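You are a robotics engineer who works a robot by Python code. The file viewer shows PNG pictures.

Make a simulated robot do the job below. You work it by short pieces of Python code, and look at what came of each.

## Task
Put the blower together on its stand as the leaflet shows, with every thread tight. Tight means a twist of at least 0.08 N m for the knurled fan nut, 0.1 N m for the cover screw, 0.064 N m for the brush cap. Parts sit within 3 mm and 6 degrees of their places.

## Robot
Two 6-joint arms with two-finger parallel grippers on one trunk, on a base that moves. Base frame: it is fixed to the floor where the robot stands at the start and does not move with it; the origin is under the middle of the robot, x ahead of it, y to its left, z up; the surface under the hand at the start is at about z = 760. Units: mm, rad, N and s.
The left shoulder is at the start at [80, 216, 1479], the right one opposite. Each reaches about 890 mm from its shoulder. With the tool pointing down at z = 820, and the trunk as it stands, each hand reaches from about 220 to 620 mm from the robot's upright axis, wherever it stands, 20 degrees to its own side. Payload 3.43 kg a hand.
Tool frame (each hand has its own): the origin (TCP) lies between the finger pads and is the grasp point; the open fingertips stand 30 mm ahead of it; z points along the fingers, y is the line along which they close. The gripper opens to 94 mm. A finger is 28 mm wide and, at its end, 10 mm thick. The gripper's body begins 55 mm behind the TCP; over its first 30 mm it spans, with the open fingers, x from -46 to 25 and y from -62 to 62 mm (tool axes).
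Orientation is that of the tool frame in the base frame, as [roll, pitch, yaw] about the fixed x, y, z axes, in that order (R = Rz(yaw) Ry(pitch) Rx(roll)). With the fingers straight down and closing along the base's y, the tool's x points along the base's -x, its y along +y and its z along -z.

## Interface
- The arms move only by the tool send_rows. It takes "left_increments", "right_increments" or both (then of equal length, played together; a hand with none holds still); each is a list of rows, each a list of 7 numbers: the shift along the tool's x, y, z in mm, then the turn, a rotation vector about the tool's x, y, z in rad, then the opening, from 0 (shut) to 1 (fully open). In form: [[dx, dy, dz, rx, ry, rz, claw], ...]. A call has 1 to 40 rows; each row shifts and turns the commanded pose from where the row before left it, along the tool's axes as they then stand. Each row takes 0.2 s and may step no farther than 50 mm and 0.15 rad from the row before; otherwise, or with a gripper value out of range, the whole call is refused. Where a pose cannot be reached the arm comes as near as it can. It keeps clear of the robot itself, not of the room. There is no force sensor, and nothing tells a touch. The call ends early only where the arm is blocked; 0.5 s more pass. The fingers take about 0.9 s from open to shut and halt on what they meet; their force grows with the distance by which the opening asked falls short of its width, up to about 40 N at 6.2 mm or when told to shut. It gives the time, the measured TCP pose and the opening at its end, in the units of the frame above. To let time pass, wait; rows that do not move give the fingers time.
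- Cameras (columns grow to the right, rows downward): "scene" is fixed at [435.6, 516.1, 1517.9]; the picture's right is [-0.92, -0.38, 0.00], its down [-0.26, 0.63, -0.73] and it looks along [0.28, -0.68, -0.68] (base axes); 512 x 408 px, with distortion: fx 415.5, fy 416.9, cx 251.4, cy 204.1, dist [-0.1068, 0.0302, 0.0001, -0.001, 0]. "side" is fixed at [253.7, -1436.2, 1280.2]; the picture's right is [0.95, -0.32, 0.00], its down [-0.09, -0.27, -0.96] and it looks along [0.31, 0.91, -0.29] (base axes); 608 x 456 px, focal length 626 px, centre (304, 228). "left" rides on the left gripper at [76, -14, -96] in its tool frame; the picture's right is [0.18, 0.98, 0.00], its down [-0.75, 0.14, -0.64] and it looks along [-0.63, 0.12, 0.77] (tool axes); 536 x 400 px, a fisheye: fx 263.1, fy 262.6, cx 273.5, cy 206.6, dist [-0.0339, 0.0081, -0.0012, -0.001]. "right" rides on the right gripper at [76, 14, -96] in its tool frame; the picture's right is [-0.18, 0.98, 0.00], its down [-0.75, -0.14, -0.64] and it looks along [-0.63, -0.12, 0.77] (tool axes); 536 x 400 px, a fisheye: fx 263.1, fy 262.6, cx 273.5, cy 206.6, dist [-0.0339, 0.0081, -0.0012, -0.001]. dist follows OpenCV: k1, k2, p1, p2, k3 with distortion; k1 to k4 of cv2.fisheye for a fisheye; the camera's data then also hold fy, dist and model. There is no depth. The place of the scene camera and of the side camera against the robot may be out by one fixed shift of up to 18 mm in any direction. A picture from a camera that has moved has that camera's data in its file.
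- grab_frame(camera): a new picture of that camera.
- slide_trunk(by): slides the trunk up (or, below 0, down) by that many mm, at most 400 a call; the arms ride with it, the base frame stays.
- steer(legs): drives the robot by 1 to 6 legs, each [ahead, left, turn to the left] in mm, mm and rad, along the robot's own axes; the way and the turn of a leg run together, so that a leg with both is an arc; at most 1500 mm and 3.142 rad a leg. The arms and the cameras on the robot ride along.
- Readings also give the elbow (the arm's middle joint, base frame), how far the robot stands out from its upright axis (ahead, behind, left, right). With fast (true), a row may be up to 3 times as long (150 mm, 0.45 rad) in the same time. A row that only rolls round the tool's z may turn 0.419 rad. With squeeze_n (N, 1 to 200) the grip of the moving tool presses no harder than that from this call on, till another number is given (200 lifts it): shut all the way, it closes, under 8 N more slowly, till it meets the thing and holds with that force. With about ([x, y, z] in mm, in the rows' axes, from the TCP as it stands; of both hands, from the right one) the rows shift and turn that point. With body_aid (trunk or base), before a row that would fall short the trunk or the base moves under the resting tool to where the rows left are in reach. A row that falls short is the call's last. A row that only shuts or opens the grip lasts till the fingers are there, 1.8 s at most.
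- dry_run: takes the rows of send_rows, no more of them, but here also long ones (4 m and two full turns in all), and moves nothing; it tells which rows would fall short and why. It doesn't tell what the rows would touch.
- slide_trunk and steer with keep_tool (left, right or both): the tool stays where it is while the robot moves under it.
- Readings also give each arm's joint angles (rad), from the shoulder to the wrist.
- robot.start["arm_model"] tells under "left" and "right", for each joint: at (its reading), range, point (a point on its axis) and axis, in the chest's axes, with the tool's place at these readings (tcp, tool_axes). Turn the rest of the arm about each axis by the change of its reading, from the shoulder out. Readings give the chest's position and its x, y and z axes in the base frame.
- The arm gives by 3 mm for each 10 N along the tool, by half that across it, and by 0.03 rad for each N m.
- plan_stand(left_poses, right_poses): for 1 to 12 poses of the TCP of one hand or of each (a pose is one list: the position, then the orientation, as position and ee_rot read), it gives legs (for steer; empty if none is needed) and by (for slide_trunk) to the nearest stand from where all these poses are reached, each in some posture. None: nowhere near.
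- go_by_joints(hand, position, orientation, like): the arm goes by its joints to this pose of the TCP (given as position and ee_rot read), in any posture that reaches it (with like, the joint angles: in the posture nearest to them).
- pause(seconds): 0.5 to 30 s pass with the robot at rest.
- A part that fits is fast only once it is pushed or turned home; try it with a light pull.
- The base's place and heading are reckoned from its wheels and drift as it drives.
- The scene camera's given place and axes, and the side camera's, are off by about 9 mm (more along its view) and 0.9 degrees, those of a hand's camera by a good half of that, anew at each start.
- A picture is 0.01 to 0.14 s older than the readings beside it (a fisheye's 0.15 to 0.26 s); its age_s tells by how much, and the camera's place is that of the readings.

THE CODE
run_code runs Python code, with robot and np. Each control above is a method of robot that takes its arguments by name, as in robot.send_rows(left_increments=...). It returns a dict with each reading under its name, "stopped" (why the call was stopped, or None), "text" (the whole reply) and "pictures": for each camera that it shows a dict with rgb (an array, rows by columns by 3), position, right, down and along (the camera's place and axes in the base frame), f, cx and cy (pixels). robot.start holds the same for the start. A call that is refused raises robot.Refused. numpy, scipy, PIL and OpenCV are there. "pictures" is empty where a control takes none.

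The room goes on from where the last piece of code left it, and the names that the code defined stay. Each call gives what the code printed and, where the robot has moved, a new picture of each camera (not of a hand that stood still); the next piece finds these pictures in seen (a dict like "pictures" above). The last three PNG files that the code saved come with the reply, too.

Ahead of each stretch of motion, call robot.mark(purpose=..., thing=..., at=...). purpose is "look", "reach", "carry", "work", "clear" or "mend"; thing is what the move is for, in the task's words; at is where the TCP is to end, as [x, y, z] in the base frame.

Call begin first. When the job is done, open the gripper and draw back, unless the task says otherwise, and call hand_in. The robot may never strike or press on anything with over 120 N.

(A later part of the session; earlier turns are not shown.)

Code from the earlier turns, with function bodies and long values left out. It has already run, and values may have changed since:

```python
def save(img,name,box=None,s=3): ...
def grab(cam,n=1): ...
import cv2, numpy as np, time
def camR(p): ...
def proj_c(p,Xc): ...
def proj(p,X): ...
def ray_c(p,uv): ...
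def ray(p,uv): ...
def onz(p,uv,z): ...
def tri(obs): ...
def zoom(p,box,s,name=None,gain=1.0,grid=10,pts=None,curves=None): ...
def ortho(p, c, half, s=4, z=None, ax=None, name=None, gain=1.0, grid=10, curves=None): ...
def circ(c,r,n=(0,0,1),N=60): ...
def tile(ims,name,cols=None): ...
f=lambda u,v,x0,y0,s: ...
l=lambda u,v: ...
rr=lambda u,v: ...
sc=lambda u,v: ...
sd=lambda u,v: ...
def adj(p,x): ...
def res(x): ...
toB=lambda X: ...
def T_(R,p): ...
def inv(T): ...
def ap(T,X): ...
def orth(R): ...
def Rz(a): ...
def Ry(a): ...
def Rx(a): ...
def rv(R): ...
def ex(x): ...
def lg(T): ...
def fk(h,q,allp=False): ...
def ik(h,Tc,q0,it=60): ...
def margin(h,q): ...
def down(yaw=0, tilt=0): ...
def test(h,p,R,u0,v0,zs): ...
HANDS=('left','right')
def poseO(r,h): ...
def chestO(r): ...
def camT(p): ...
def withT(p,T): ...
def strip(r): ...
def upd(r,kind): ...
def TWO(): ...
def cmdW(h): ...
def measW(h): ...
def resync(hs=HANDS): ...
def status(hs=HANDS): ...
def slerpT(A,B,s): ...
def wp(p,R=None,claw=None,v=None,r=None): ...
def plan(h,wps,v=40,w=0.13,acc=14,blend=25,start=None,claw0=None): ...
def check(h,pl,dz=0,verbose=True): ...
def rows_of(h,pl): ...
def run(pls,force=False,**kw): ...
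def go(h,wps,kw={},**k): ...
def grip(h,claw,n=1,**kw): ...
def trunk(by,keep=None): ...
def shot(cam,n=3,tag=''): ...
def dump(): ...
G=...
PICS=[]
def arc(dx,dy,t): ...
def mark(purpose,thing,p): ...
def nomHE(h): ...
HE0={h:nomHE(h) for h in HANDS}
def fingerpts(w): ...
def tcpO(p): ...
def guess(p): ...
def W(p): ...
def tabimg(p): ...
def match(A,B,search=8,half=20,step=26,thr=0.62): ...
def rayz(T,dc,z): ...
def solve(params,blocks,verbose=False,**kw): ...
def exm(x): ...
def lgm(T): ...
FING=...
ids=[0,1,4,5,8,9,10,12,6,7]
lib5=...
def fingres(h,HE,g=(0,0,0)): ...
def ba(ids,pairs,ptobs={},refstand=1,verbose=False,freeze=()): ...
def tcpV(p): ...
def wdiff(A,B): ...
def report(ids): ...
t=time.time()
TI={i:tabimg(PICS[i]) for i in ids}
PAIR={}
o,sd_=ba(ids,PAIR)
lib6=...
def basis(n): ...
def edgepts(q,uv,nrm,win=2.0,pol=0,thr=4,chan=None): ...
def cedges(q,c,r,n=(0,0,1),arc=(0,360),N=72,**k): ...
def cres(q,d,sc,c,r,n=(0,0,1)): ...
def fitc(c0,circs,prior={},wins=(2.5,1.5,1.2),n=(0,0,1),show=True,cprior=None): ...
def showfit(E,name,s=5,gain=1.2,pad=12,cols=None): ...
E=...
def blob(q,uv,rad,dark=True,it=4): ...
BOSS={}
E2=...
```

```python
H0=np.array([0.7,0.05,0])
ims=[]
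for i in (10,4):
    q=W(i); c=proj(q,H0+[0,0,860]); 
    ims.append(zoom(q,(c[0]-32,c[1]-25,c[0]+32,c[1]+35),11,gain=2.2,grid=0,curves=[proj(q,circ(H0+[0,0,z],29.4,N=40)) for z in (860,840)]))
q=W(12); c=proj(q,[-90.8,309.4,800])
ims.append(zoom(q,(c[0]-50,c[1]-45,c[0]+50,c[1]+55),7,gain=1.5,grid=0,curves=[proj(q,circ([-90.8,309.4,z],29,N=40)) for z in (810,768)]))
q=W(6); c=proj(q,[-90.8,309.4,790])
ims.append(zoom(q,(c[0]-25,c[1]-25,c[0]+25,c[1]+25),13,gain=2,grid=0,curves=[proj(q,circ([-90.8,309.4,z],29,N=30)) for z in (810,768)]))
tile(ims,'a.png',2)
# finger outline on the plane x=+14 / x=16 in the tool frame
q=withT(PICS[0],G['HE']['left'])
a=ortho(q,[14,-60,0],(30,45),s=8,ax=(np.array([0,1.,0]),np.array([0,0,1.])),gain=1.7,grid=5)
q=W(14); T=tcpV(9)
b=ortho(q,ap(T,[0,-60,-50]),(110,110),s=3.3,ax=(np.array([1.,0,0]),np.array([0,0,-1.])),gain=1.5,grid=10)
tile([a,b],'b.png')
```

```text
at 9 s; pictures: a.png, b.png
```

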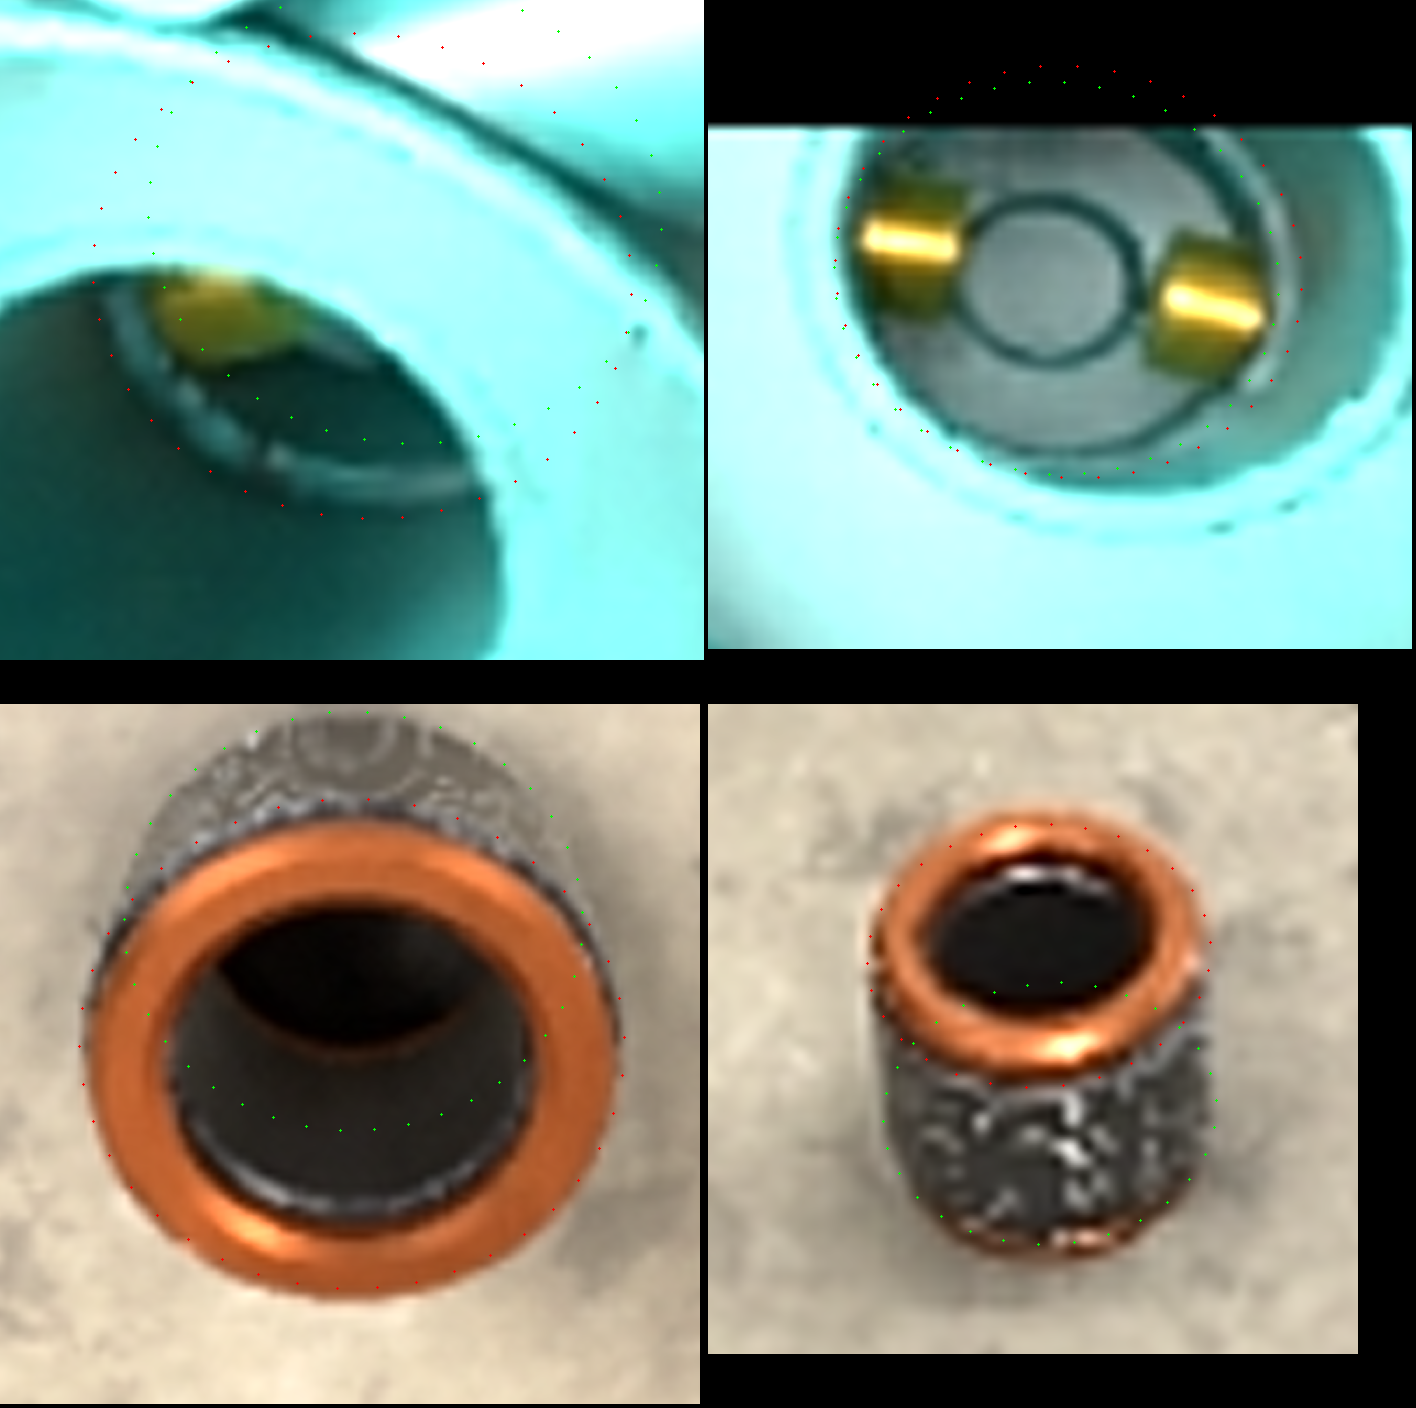

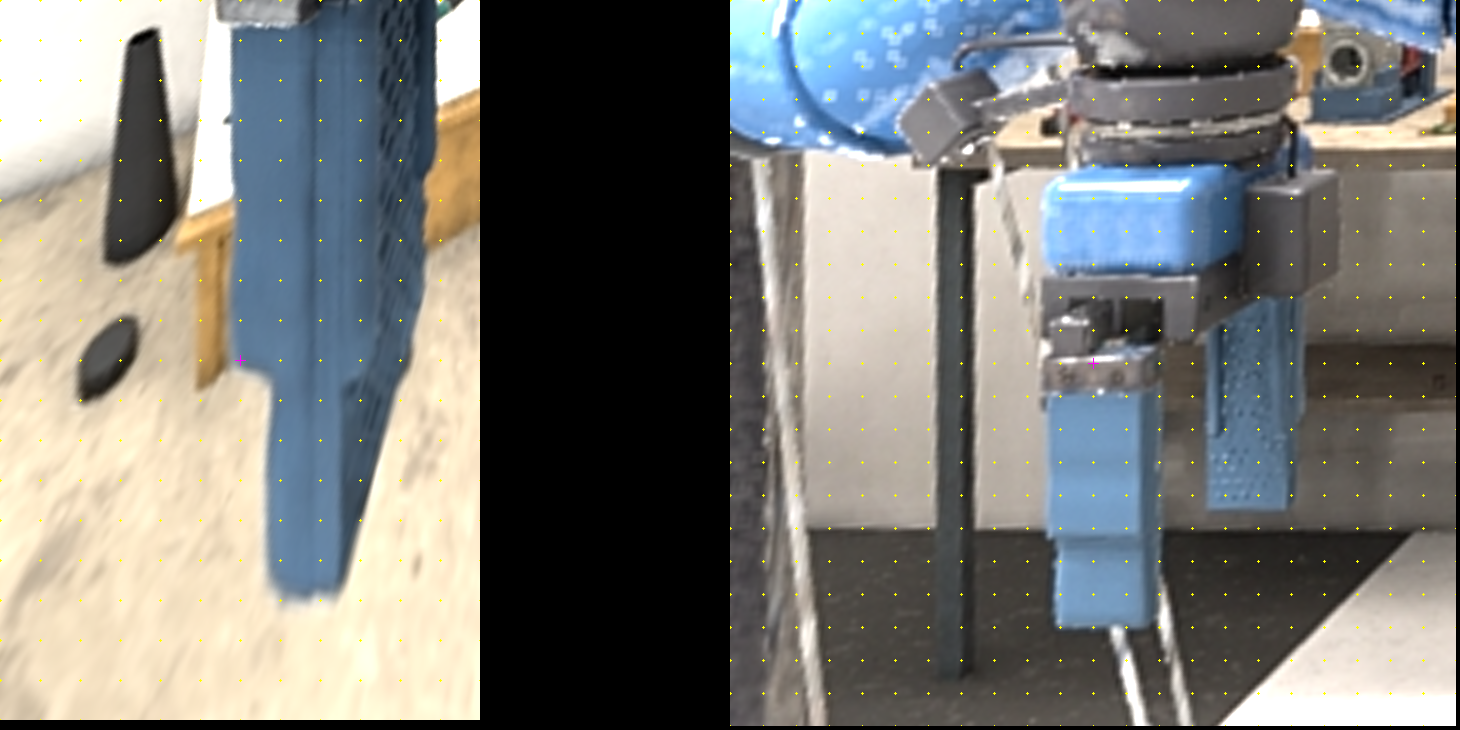

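```python
lib7 = r'''
def mosaic(ids):
    num=0; den=0; rs=0
    for i in ids:
        t=tabimg(PICS[i])
        if t is None: continue
        w=cv2.GaussianBlur(t['m'],(0,0),4)*t['m']/t['res']**4; num=num+w*t['hp']; den=den+w; rs=rs+w*t['res']
    m=(den>1e-6).astype(np.float32)
    top=dict(position=np.array([0,0,5000.]),right=np.array([1.,0,0]),down=np.array([0,-1.,0]),along=np.array([0,0,-1.]),f=5000,cx=0,cy=0)
    G['MOS']=dict(hp=(num/(den+1e-12)).astype(np.float32),m=m,res=(rs/(den+1e-12)+9*(1-m)).astype(np.float32),q=top)
def loc(p,search=3,show=True,free=False,extra=None):
    h=p['cam']; S=G['TWO'][p['stand']]; M=G['MOS']
    for it,sr in enumerate([search,2]):
        t=tabimg(p); m=match(M,t,search=sr,step=18,half=16) if t is not None else np.zeros((0,5))
        T0=camT(W(p)); bl=[]; k=20 if free else 1
        def pri(x):
            tcp=inv(S)@T0@exm(x)@inv(G['HE'][h])
            return np.r_[lgm(inv(poseO(p['r'],h))@tcp)/[.7*k,.7*k,.7,1.2,1.2,1.2*k],lgm(inv(p['cmd'][h])@tcp)/[1.5*k,1.5*k,1.5,6,6,6*k]]
        bl.append((['x'],pri,3))
        if len(m):
            X=onz(M['q'],m[:,:2],G['zt']); d=ray_c(p,m[:,2:4]); s=m[:,4:5]*1.2
            f=lambda x:(rayz(T0@exm(x),d,G['zt'])-X)[:,:2]/s; bl.append((['x'],f,2))
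        if extra: bl+=extra(p,T0,it)
        o,sd=solve({'x':np.zeros(6)},bl); p['T']=T0@exm(o['x'])
    p['nm']=len(m)
    if show:
        print('pic',p['id'],h,'n',len(m),'rms',(np.median(abs(f(o['x'])*s)).round(2) if len(m) else None),'sd',sd['x'][:3],'tcp',tcpV(p)[:3,3],'vis-meas',wdiff(tcpV(p),S@poseO(p['r'],h)).round(1),'vis-cmd',wdiff(tcpV(p),S@p['cmd'][h]).round(1))
    return p
def look(h,tag='',n=3,**k): return loc(shot(h,n,tag),**k)
def inhand(p): return withT(p,G['HE'][p['cam']])
'''
open('lib7.py','w').write(lib7); exec(lib7)
mosaic([0,1,4,5,8,9,10,12,6])
mark('reach','stator',[-91,310,834])
go('left',[wp([-91.1,309.9,870],claw=0.76,r=10),wp([-91.1,309.9,834],claw=0.72,v=15)])
p=look('left','stator open')
print(tcpV(p)[:3,3]-[-90.81,309.39,834])
```

```text
pic 15 left n 213 rms 0.03 sd [0.05 0.07 0.03] tcp [-90.97 308.63 833.01] vis-meas [ 0.2 -1.4  0.3  2.6  0.4 -0.8] vis-cmd [ 0.1 -1.3 -1.   0.7  3.9 -1.7]
[-0.16 -0.76 -0.99]
at 10 s; pictures: scene, left, side
```

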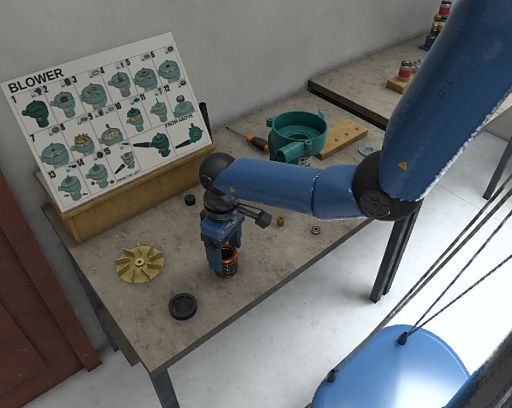

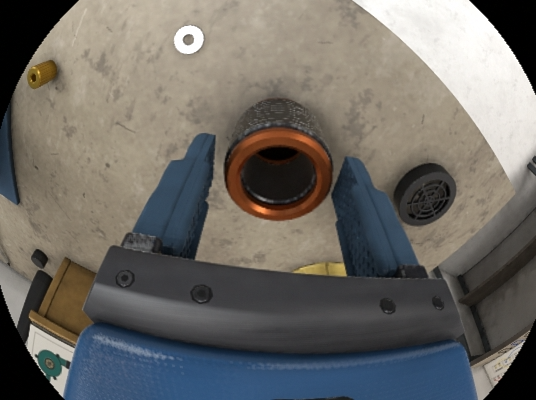

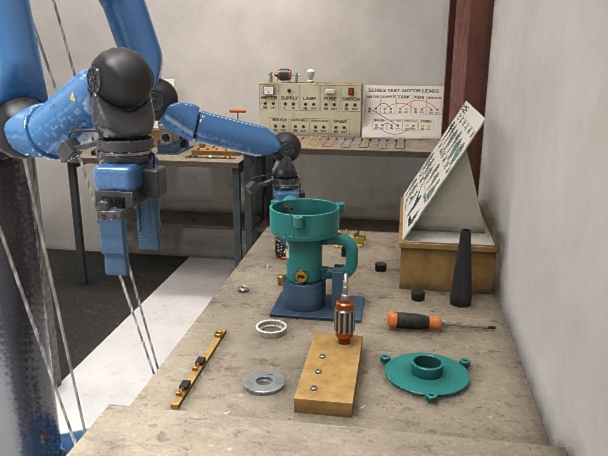

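```python
grip('left',0.0,squeeze_n=200); status(['left'])
p=look('left','stator held')
def fit_stator(q,c,z):
    return fitc(c,{'top':dict(z=z,r=27.34,sr=0.05,obs=[(q,(0,360),-1,(1,-.5,-.5))])})
for i in (15,16):
    C,c_,E=fit_stator(W(i),[-90.8,309.4],815); print(ap(inv(tcpV(i)),C+[0,0,c_['top'][0]]))
```

```text
left cmd [-91.1 309.9 834. ] meas-cmd [-0.58  0.44 -0.54] rot(mrad,W) [-0.8  4.  -1. ] grip 57.6 q [0.255, 0.127, 0.0, 1.194, -0.002, -1.325, 0.096]
t 11.7 chest [-540.32   -0.43 1508.6 ]
pic 16 left n 217 rms 0.03 sd [0.05 0.07 0.03] tcp [-91.25 309.07 833.41] vis-meas [ 0.4 -1.3 -0.   2.6  0.5 -0.8] vis-cmd [-0.2 -0.8 -0.6  1.8  4.5 -1.7]
centre [-91.01 309.11   0.  ] sd [0.14 0.1 ]
   top z,r [815.49  27.34] sd [0.23 0.05] [(15, 51, 0.26)]
[-0.17  0.44 17.52]
centre [-90.97 309.13   0.  ] sd [0.13 0.09]
   top z,r [815.47  27.34] sd [0.22 0.05] [(16, 59, 0.24)]
[-0.34 -0.08 17.93]
at 12 s; pictures: scene, left, side
```

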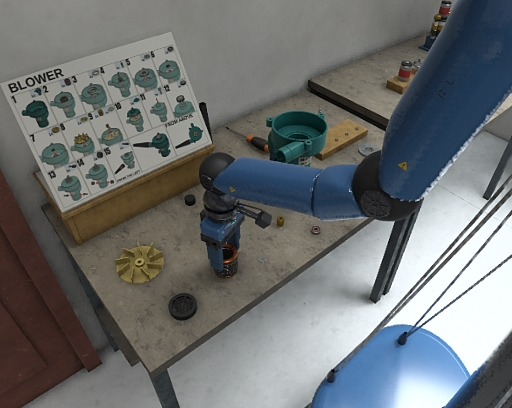

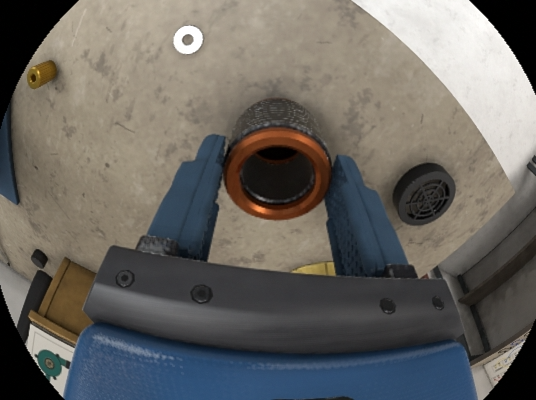

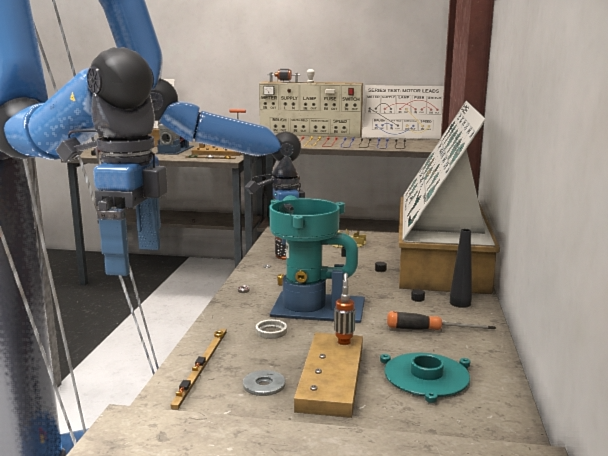

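```python
mark('carry','stator',[0.7,0,962.5])
pl=plan('left',[wp([-91,310,880],r=30),wp([-35,245,1030],down(5),r=50),wp([5,140,1070],down(-8),r=40),wp([0.7,0,1070],down(-20),r=22),wp([0.7,0,1008],down(-20),v=25)])
check('left',pl); run({'left':pl}); status(['left'])
p=look('left','stator over bore')
q=inhand(p); C,c_,E=fitc([-0.3,-0.1],{'top':dict(z=18,r=27.34,sr=0.05,obs=[(q,(0,360),-1,(1,-.5,-.5))])})
zoom(W(p),(130,0,430,290),4,'a.png',gain=1.3,grid=0,curves=[proj(W(p),circ(H0+[0,0,z],r,N=70)) for z,r in ((971,64.27),(926,29.4),(931,64))])
```

```text
left rows 17 worst margin,joint,row (np.float64(0.036), 5, 9) err 0.0 end q [-0.43  0.44  0.    1.29 -0.   -1.74  0.09]
left cmd [   0.7   -0.  1008. ] meas-cmd [ 0.1   0.12 -0.51] rot(mrad,W) [0.3 3.2 5.2] grip 57.6 q [-0.435, 0.442, 0.0, 1.299, 0.002, -1.745, 0.093]
t 16.1 chest [-539.42   -0.64 1508.6 ]
pic 17 left n 298 rms 0.07 sd [0.1  0.1  0.05] tcp [   1.22   -0.7  1006.77] vis-meas [ 0.4 -0.8 -0.7  0.2  1.  -0.8] vis-cmd [ 0.5 -0.7 -1.2  0.5  4.2  4.4]
centre [-0.57  0.14  0.  ] sd [0.15 0.04]
   top z,r [17.56 27.34] sd [0.22 0.05] [(17, 63, 0.17)]
at 16 s; pictures: scene, left, side, a.png
```

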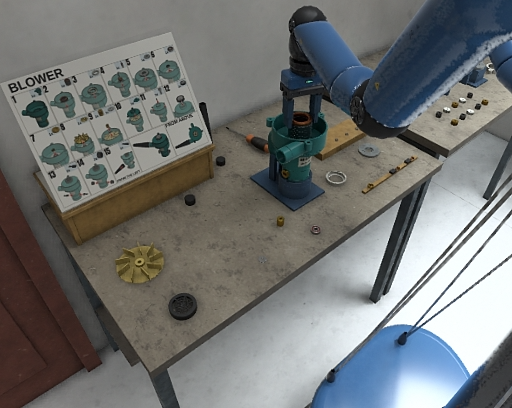

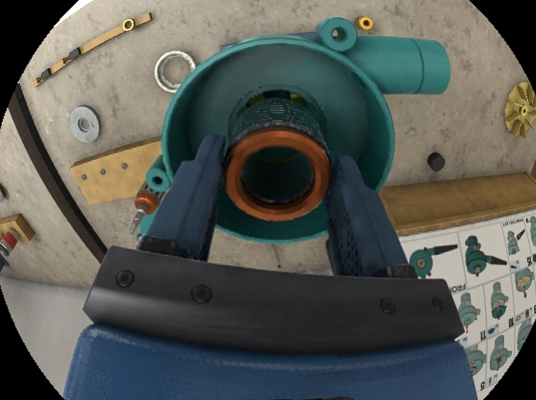

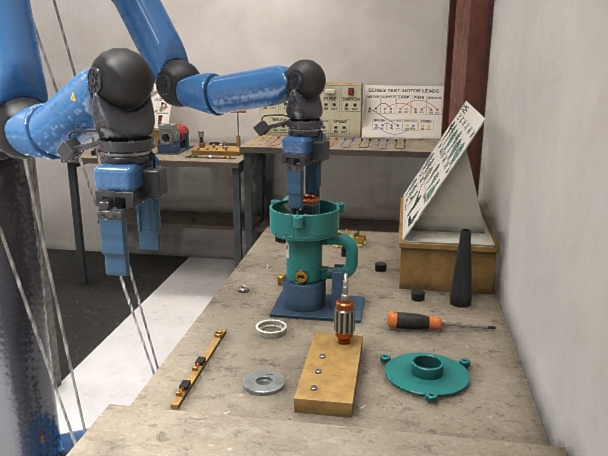

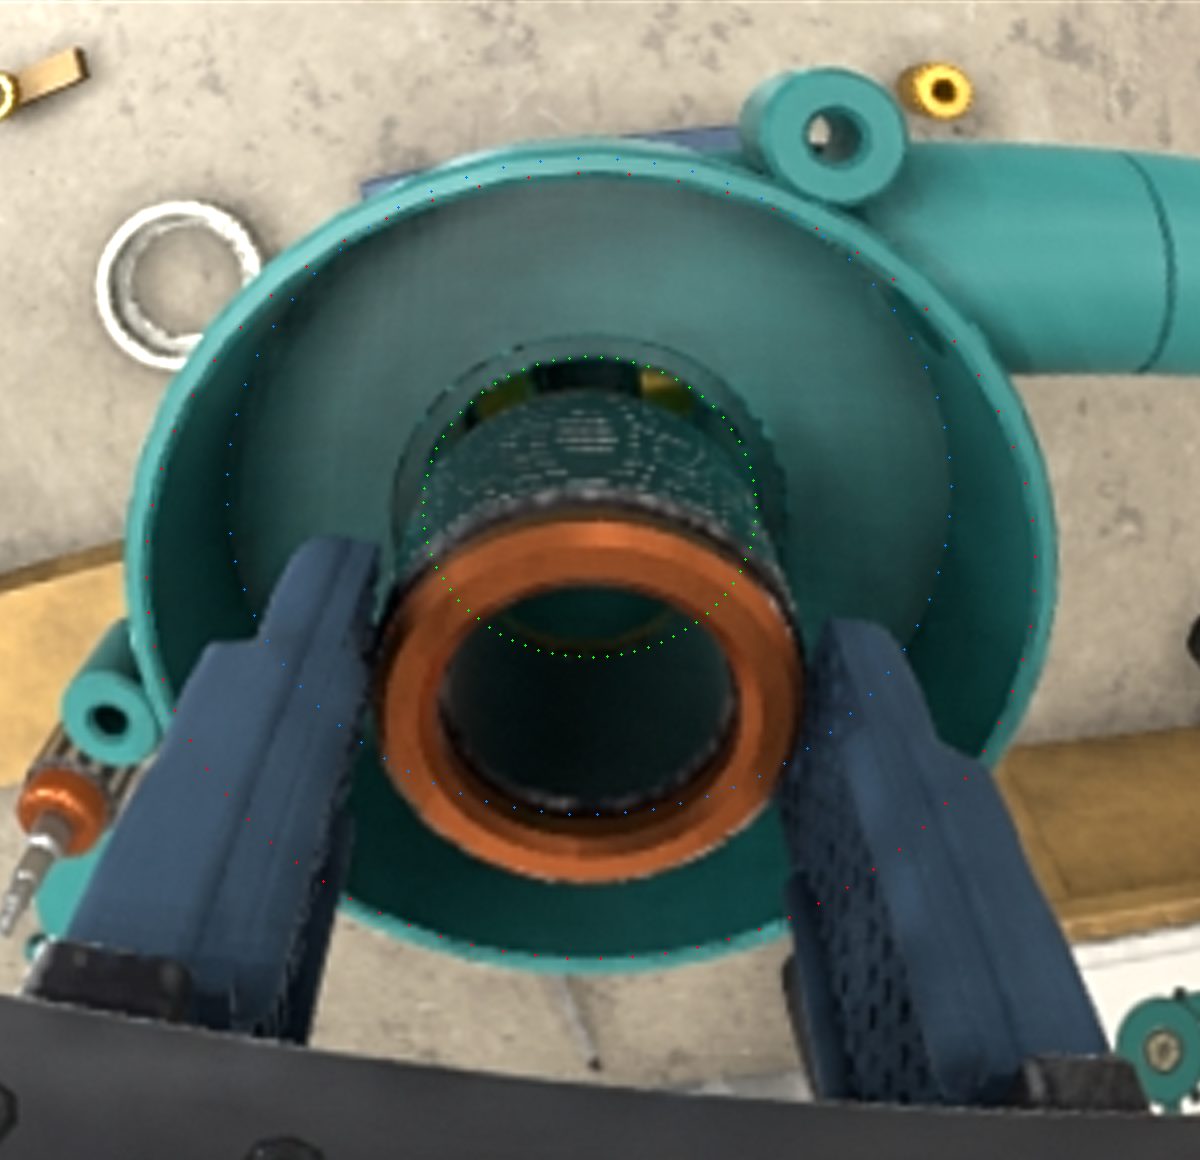

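```python
C,c_,E=fitc(H0[:2],{'rim_in':dict(z=971,r=64.2,obs=[(17,[(-25,25),(100,270)],1)]),'bore':dict(z=926,r=29.4,sz=.3,sr=.1,obs=[(17,(120,205),1)])})
ax=ap(tcpV(17),[-0.5,0.05,18]); print(ax)
d=np.r_[(H0*0.5+C*0.5-ax)[:2],0]; print(d)
c=cmdW('left')[:3,3]+d
go('left',[wp([c[0],c[1],1003],v=8,r=2),wp([c[0],c[1],985],v=6)]); status(['left'])
p=look('left','stator entering')
C,c_,E=fitc([-0.3,-0.1],{'top':dict(z=18,r=27.34,sr=0.05,obs=[(inhand(p),(0,360),-1,(1,-.5,-.5))])})
```

```text
centre [ 0.68 -0.48  0.  ] sd [0.14 0.05]
   rim_in z,r [970.85  64.4 ] sd [0.27 0.13] [(17, 41, 0.25)]
   bore z,r [926.04  29.41] sd [0.3 0.1] [(17, 15, 0.15)]
[  1.63  -0.81 988.77]
[-0.94  0.6   0.  ]
left cmd [ -0.24   0.6  985.  ] meas-cmd [-0.64 -0.7   0.09] rot(mrad,W) [2.7 6.6 4.2] grip 57.6 q [-0.436, 0.44, 0.0, 1.23, -0.002, -1.676, 0.094]
t 17.6 chest [-539.5    -1.13 1506.7 ]
pic 18 left n 196 rms 0.06 sd [0.12 0.13 0.07] tcp [ -0.34  -0.48 984.5 ] vis-meas [ 0.5 -0.4 -0.6  0.3 -2.1  0.4] vis-cmd [-0.1 -1.1 -0.5  3.   4.5  4.6]
centre [-0.63  0.16  0.  ] sd [0.15 0.05]
   top z,r [17.71 27.34] sd [0.22 0.05] [(18, 58, 0.18)]
at 18 s; pictures: scene, left, side
```

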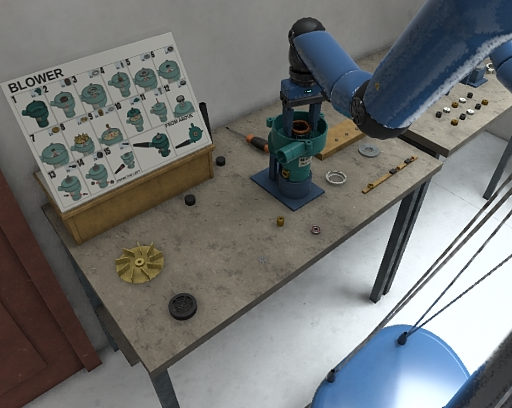

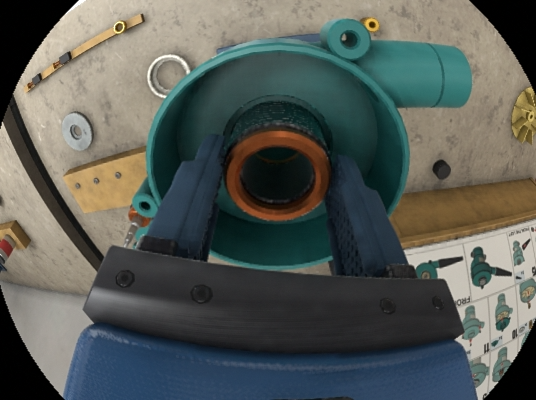

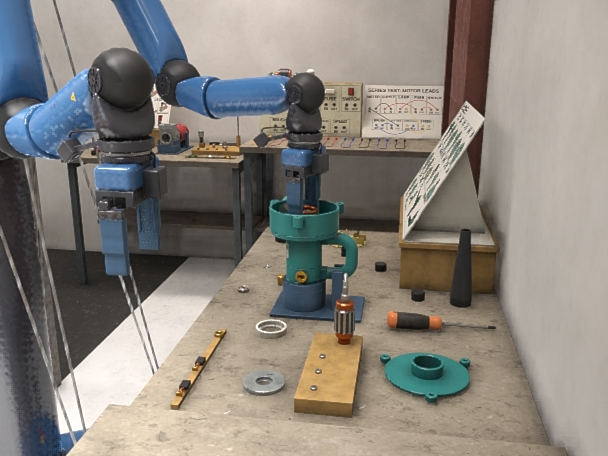

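```python
c=cmdW('left')[:3,3]+[0.4,0.4,0]
go('left',[wp([c[0],c[1],963],v=10)]); status(['left'])
grip('left',0.66,2); status(['left'])
p=look('left','stator released')
C,c_,E=fitc(H0[:2],{'top':dict(z=912,r=27.34,sr=0.05,obs=[(p['id'],(0,360),-1,(1,-.5,-.5))])},wins=(5,2.5,1.2))
zoom(W(p),(180,40,380,230),5,'a.png',gain=1.5,grid=0,curves=[E[0][2]])
```

```text
left cmd [  0.16   1.   963.  ] meas-cmd [-0.14 -0.65 -0.11] rot(mrad,W) [0.9 5.1 5.2] grip 57.6 q [-0.435, 0.443, 0.0, 1.155, 0.002, -1.604, 0.093]
t 18.5 chest [-539.4    -1.53 1506.7 ]
left cmd [  0.16   1.   963.  ] meas-cmd [-0.59 -0.43  0.29] rot(mrad,W) [-3.3 -0.8 -1.8] grip 62.8 q [-0.433, 0.438, 0.0, 1.162, 0.003, -1.602, 0.086]
t 19.5 chest [-540.21   -1.5  1507.2 ]
pic 19 left n 131 rms 0.07 sd [0.13 0.14 0.08] tcp [ -0.7   -0.06 963.15] vis-meas [-0.3 -0.6 -0.1  0.2  0.9  0.2] vis-cmd [-0.9 -1.1  0.2 -3.1  0.1 -1.6]
centre [ 5.55 -1.45  0.  ] sd [0.17 0.05]
   top z,r [903.75  27.33] sd [0.31 0.05] [(19, 66, 0.2)]
at 20 s; pictures: scene, left, side, a.png
```

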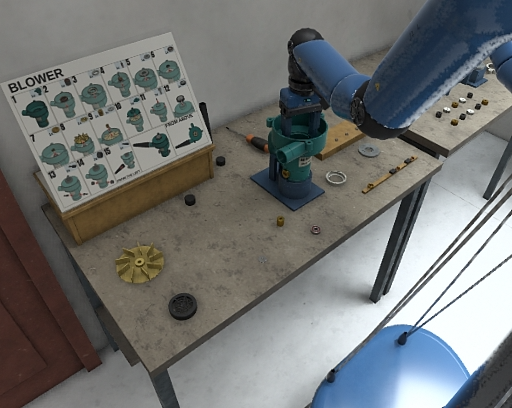

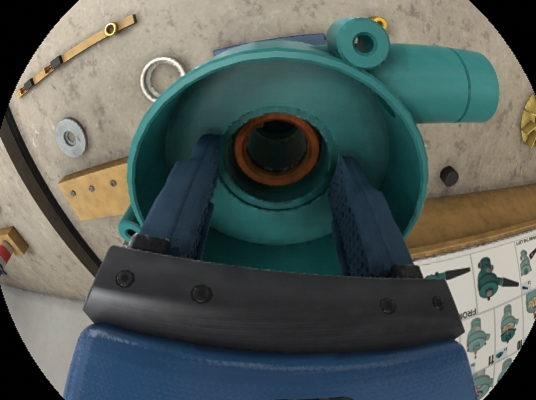

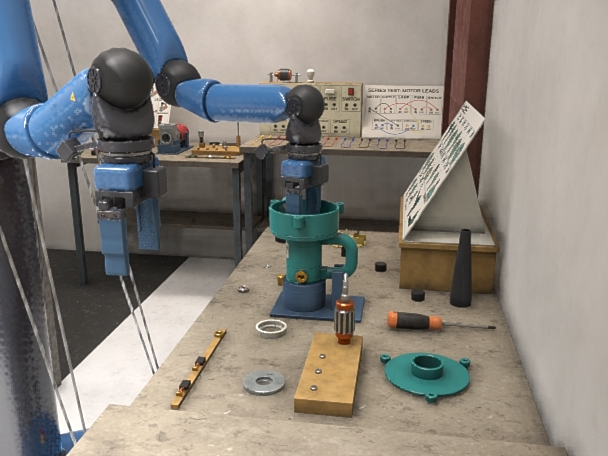

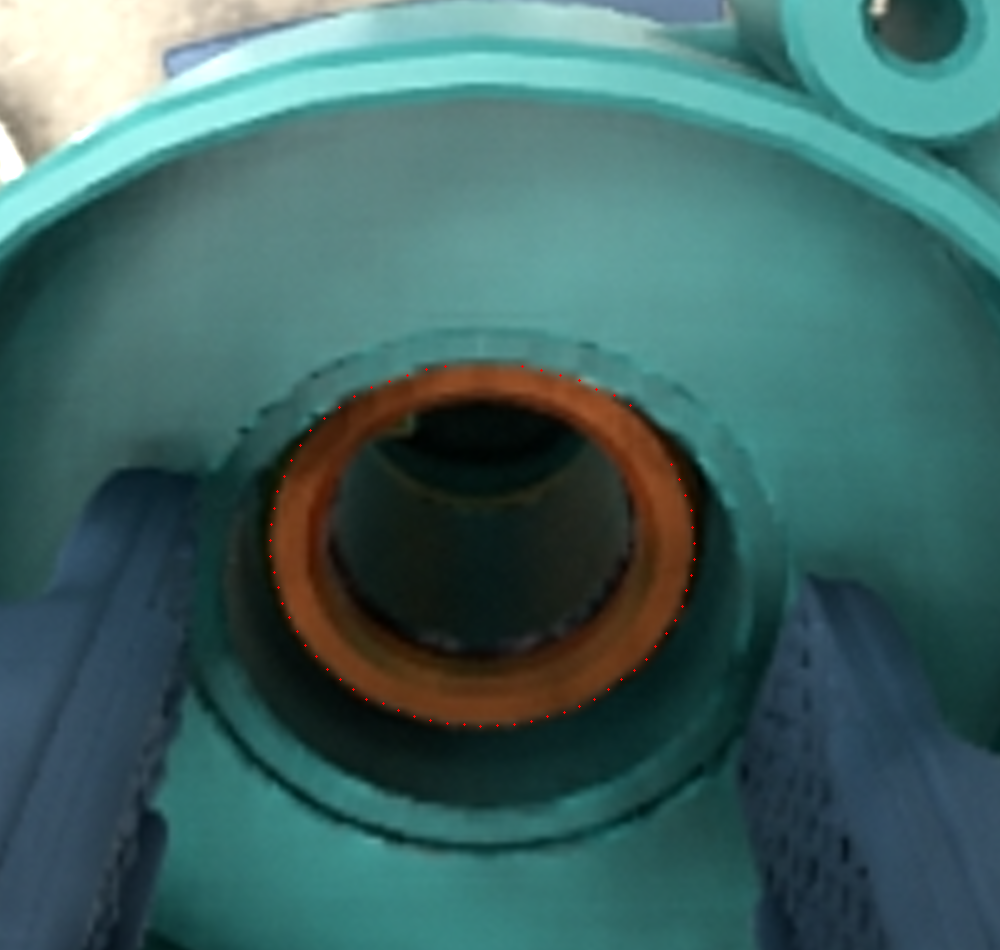

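```python
C,c_,E=fitc([0.7,-0.2],{'top':dict(z=911,r=27.34,sr=0.05,obs=[(19,(-135,95),-1,(1,-.5,-.5))])},wins=(4,2,1.2),cprior=0.1)
C,c_,E=fitc([0.7,-0.2],{'led':dict(z=857,r=27,obs=[(10,(-100,10),1),(4,(0,130),1),(8,(0,130),1)])},wins=(1.5,1.2),cprior=0.05)
ims=[ortho(W(i),[-43,-123,772],45,s=5,gain=1.0) for i in (1,17,0)]
ims.append(ortho(W(7),[-43,-123,772],45,s=5,ax=(camR(W(7))[:,0],np.array([0,0,-1.])),gain=1.0))
ims+=[ortho(W(i),[-17,-309,766],45,s=5,gain=1.0) for i in (10,17,6)]
ims.append(ortho(W(7),[-17,-309,766],45,s=5,ax=(camR(W(7))[:,0],np.array([0,0,-1.])),gain=1.0))
tile(ims,'a.png',4)
obs=[(W(4),(147,68.5)),(W(7),(345,272.8)),(W(10),(116.5,177))]
X,e=tri(obs); print('arm tip',X,e)
tile([ortho(W(7),[X[0],X[1],845],(35,80),s=6,ax=(camR(W(7))[:,0],np.array([0,0,-1.])),gain=1.2),zoom(W(4),(135,35,195,85),13,grid=0),zoom(W(17),(120,175,170,245),12,grid=0)],'b.png')
```

```text
centre [ 0.77 -0.28  0.  ] sd [0.1  0.06]
   top z,r [910.2   27.28] sd [0.17 0.05] [(19, 35, 0.29)]
centre [ 0.65 -0.2   0.  ] sd [0.05 0.05]
   led z,r [851.41  27.2 ] sd [0.29 0.09] [(10, 22, 0.29), (4, 26, 0.16), (8, 23, 0.16)]
arm tip [  98.14 -190.55  908.49] [array([ 0.6, -0.3]), array([0.3, 0.2]), array([-0.6,  0.3])]
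at 20 s; pictures: a.png
```

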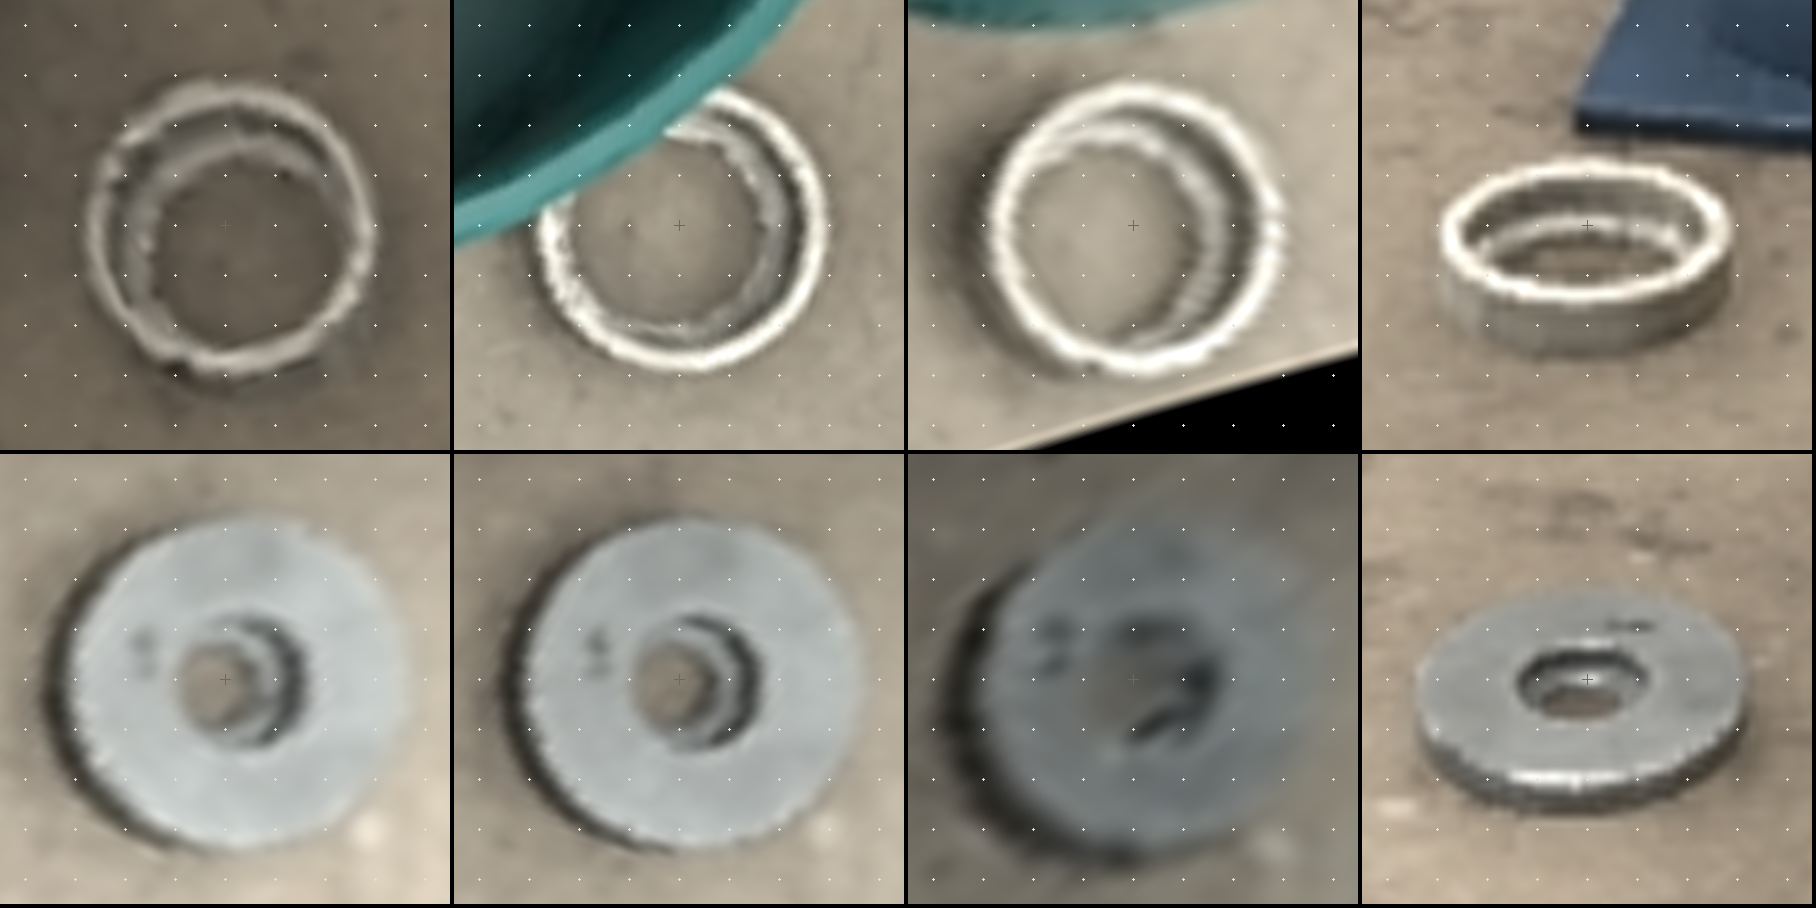

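View /workdir/runs/start0/b.png

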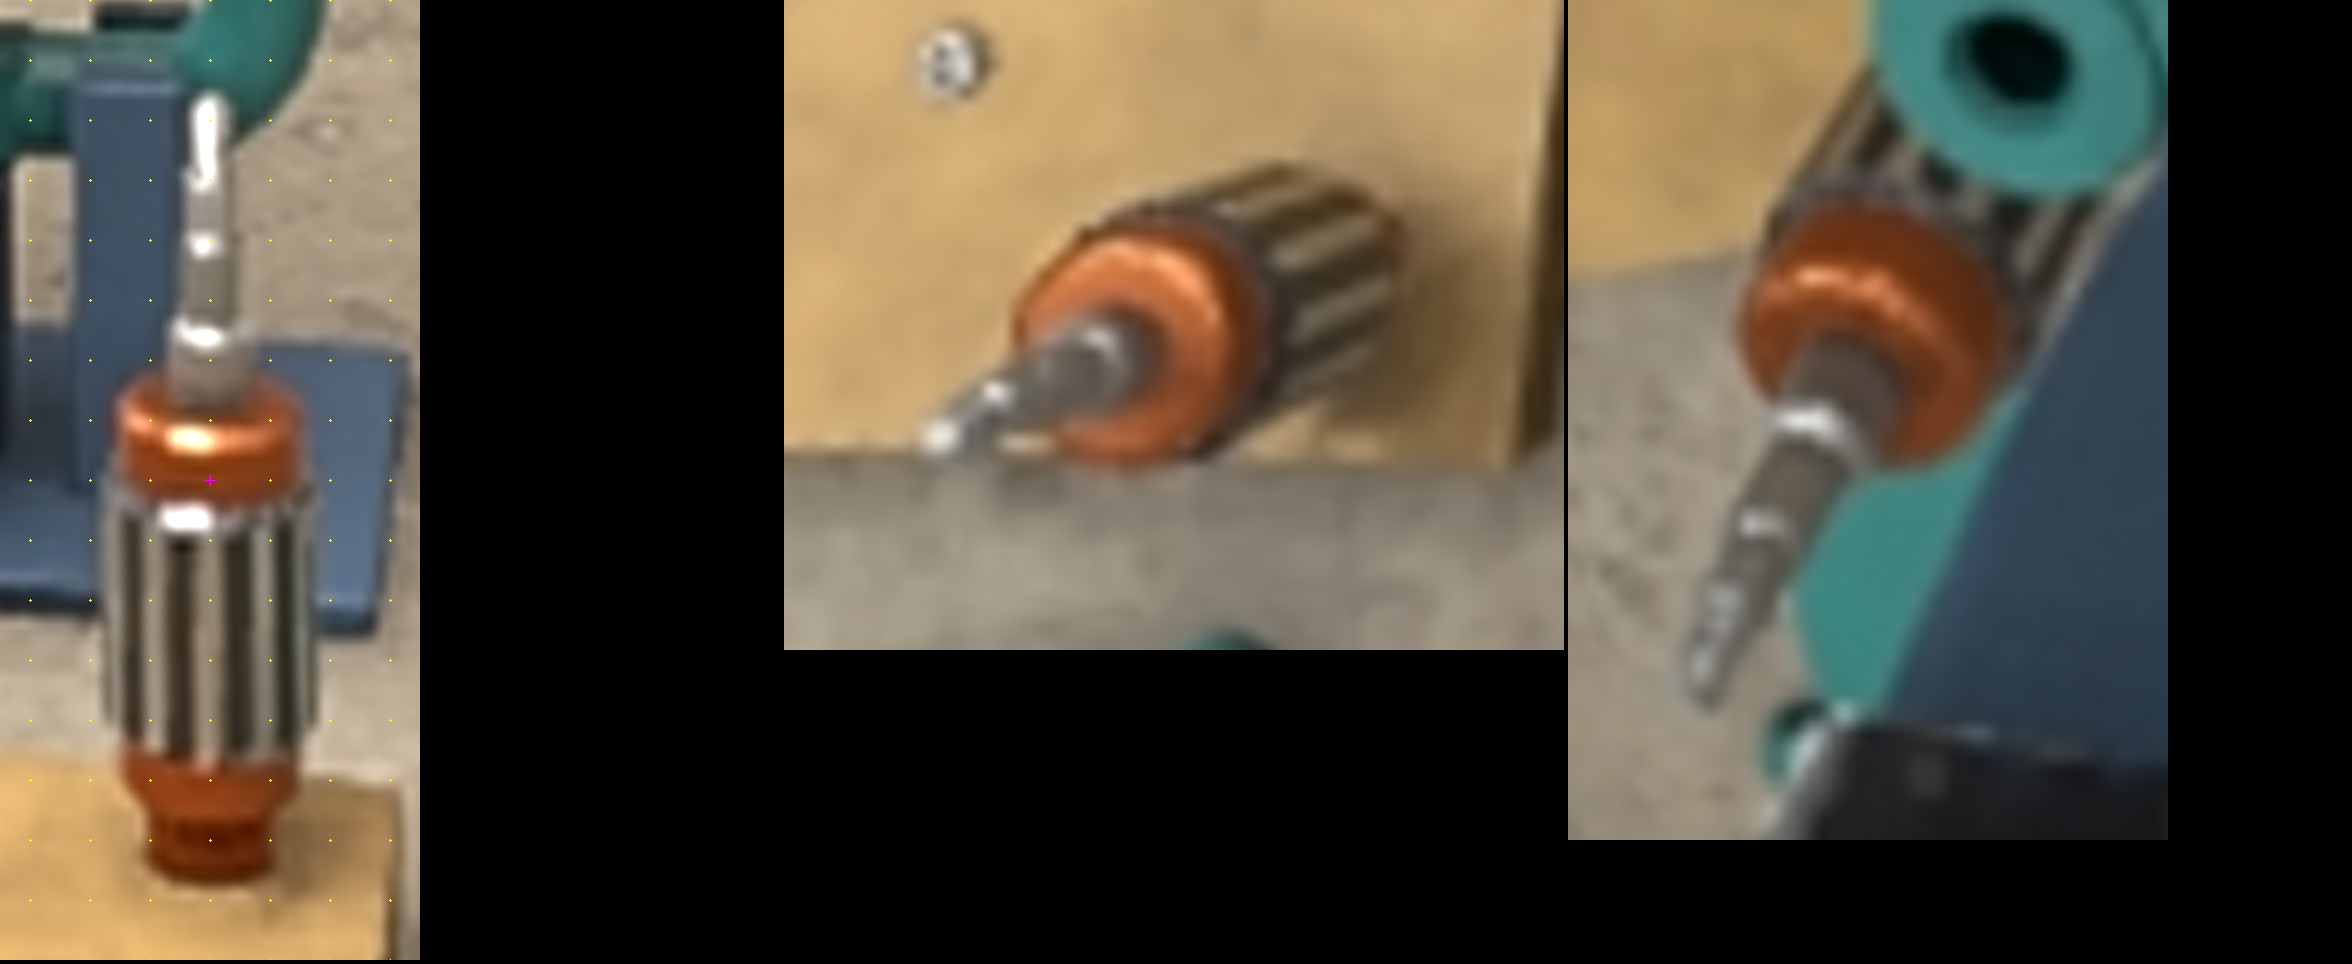

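```python
H0=np.array([0.7,-0.2,0])
mark('clear','stator',[-100,235,1000])
pl=plan('left',[wp([0,1,1025],r=25),wp([-40,140,1030],down(-8),0.5,r=50),wp([-100,235,1000],down(0),0.4)])
check('left',pl); run({'left':pl})
mark('reach','white ring',[-44,-123.5,796])
pr=plan('right',[wp([-100,-260,950],down(30),0.85,r=60),wp([-56,-150,850],down(58),0.76)])
check('right',pr); run({'right':pr}); status()
p=look('right','pre ring'); look('left','parked')
C,c_,E=fitc([-44,-123.5],{'top':dict(z=771.5,r=28.7,obs=[(p['id'],(-60,150),-1),(0,(0,360),-1),(17,(150,330),-1),(7,(-60,60),-1)]),'in':dict(z=771.5,r=25,obs=[(p['id'],(0,360),1),(0,(0,360),1),(17,(150,330),1)])},wins=(3,1.5,1.2))
showfit(E,'a.png',6,1.0)
```

```text
left rows 11 worst margin,joint,row (np.float64(0.096), 5, 6) err 0.0 end q [ 0.06  0.03  0.    1.85 -0.   -1.87 -0.06]
right rows 12 worst margin,joint,row (np.float64(0.051), 5, 0) err 0.0 end q [-0.17  0.2   0.    1.15  0.   -1.35 -0.85]
left cmd [-100.  235. 1000.] meas-cmd [-1.77 -1.33  1.69] rot(mrad,W) [-0.1 -0.7  0.1] grip 37.6 q [0.056, 0.021, 0.0, 1.854, 0.0, -1.874, -0.056]
right cmd [ -56. -150.  850.] meas-cmd [-0.41  0.23  0.13] rot(mrad,W) [ 2.  -0.4  3. ] grip 71.8 q [-0.166, 0.197, 0.0, 1.155, 0.002, -1.351, -0.85]
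t 25.8 chest [-540.25   -1.42 1507.2 ]
pic 20 right n 182 rms 0.09 sd [0.06 0.09 0.05] tcp [ -55.69 -150.61  848.81] vis-meas [ 0.7 -0.8 -1.3  0.8  0.3 -2.3] vis-cmd [ 0.3 -0.6 -1.2  2.8 -0.1  0.7]
pic 21 left n 418 rms 0.07 sd [0.08 0.1  0.04] tcp [-100.88  233.88 1000.69] vis-meas [ 0.9  0.2 -1.   0.9 -0.3 -2.3] vis-cmd [-0.9 -1.1  0.7  0.8 -1.  -2.2]
centre [ -43.25 -123.85    0.  ] sd [0.03 0.03]
   top z,r [771.35  28.9 ] sd [0.08 0.04] [(20, 42, 0.11), (0, 68, 0.11), (17, 36, 0.11), (7, 24, 0.14)]
   in z,r [771.17  25.12] sd [0.08 0.03] [(20, 71, 0.22), (0, 68, 0.15), (17, 36, 0.1)]
at 26 s; pictures: scene, right, left, side
```

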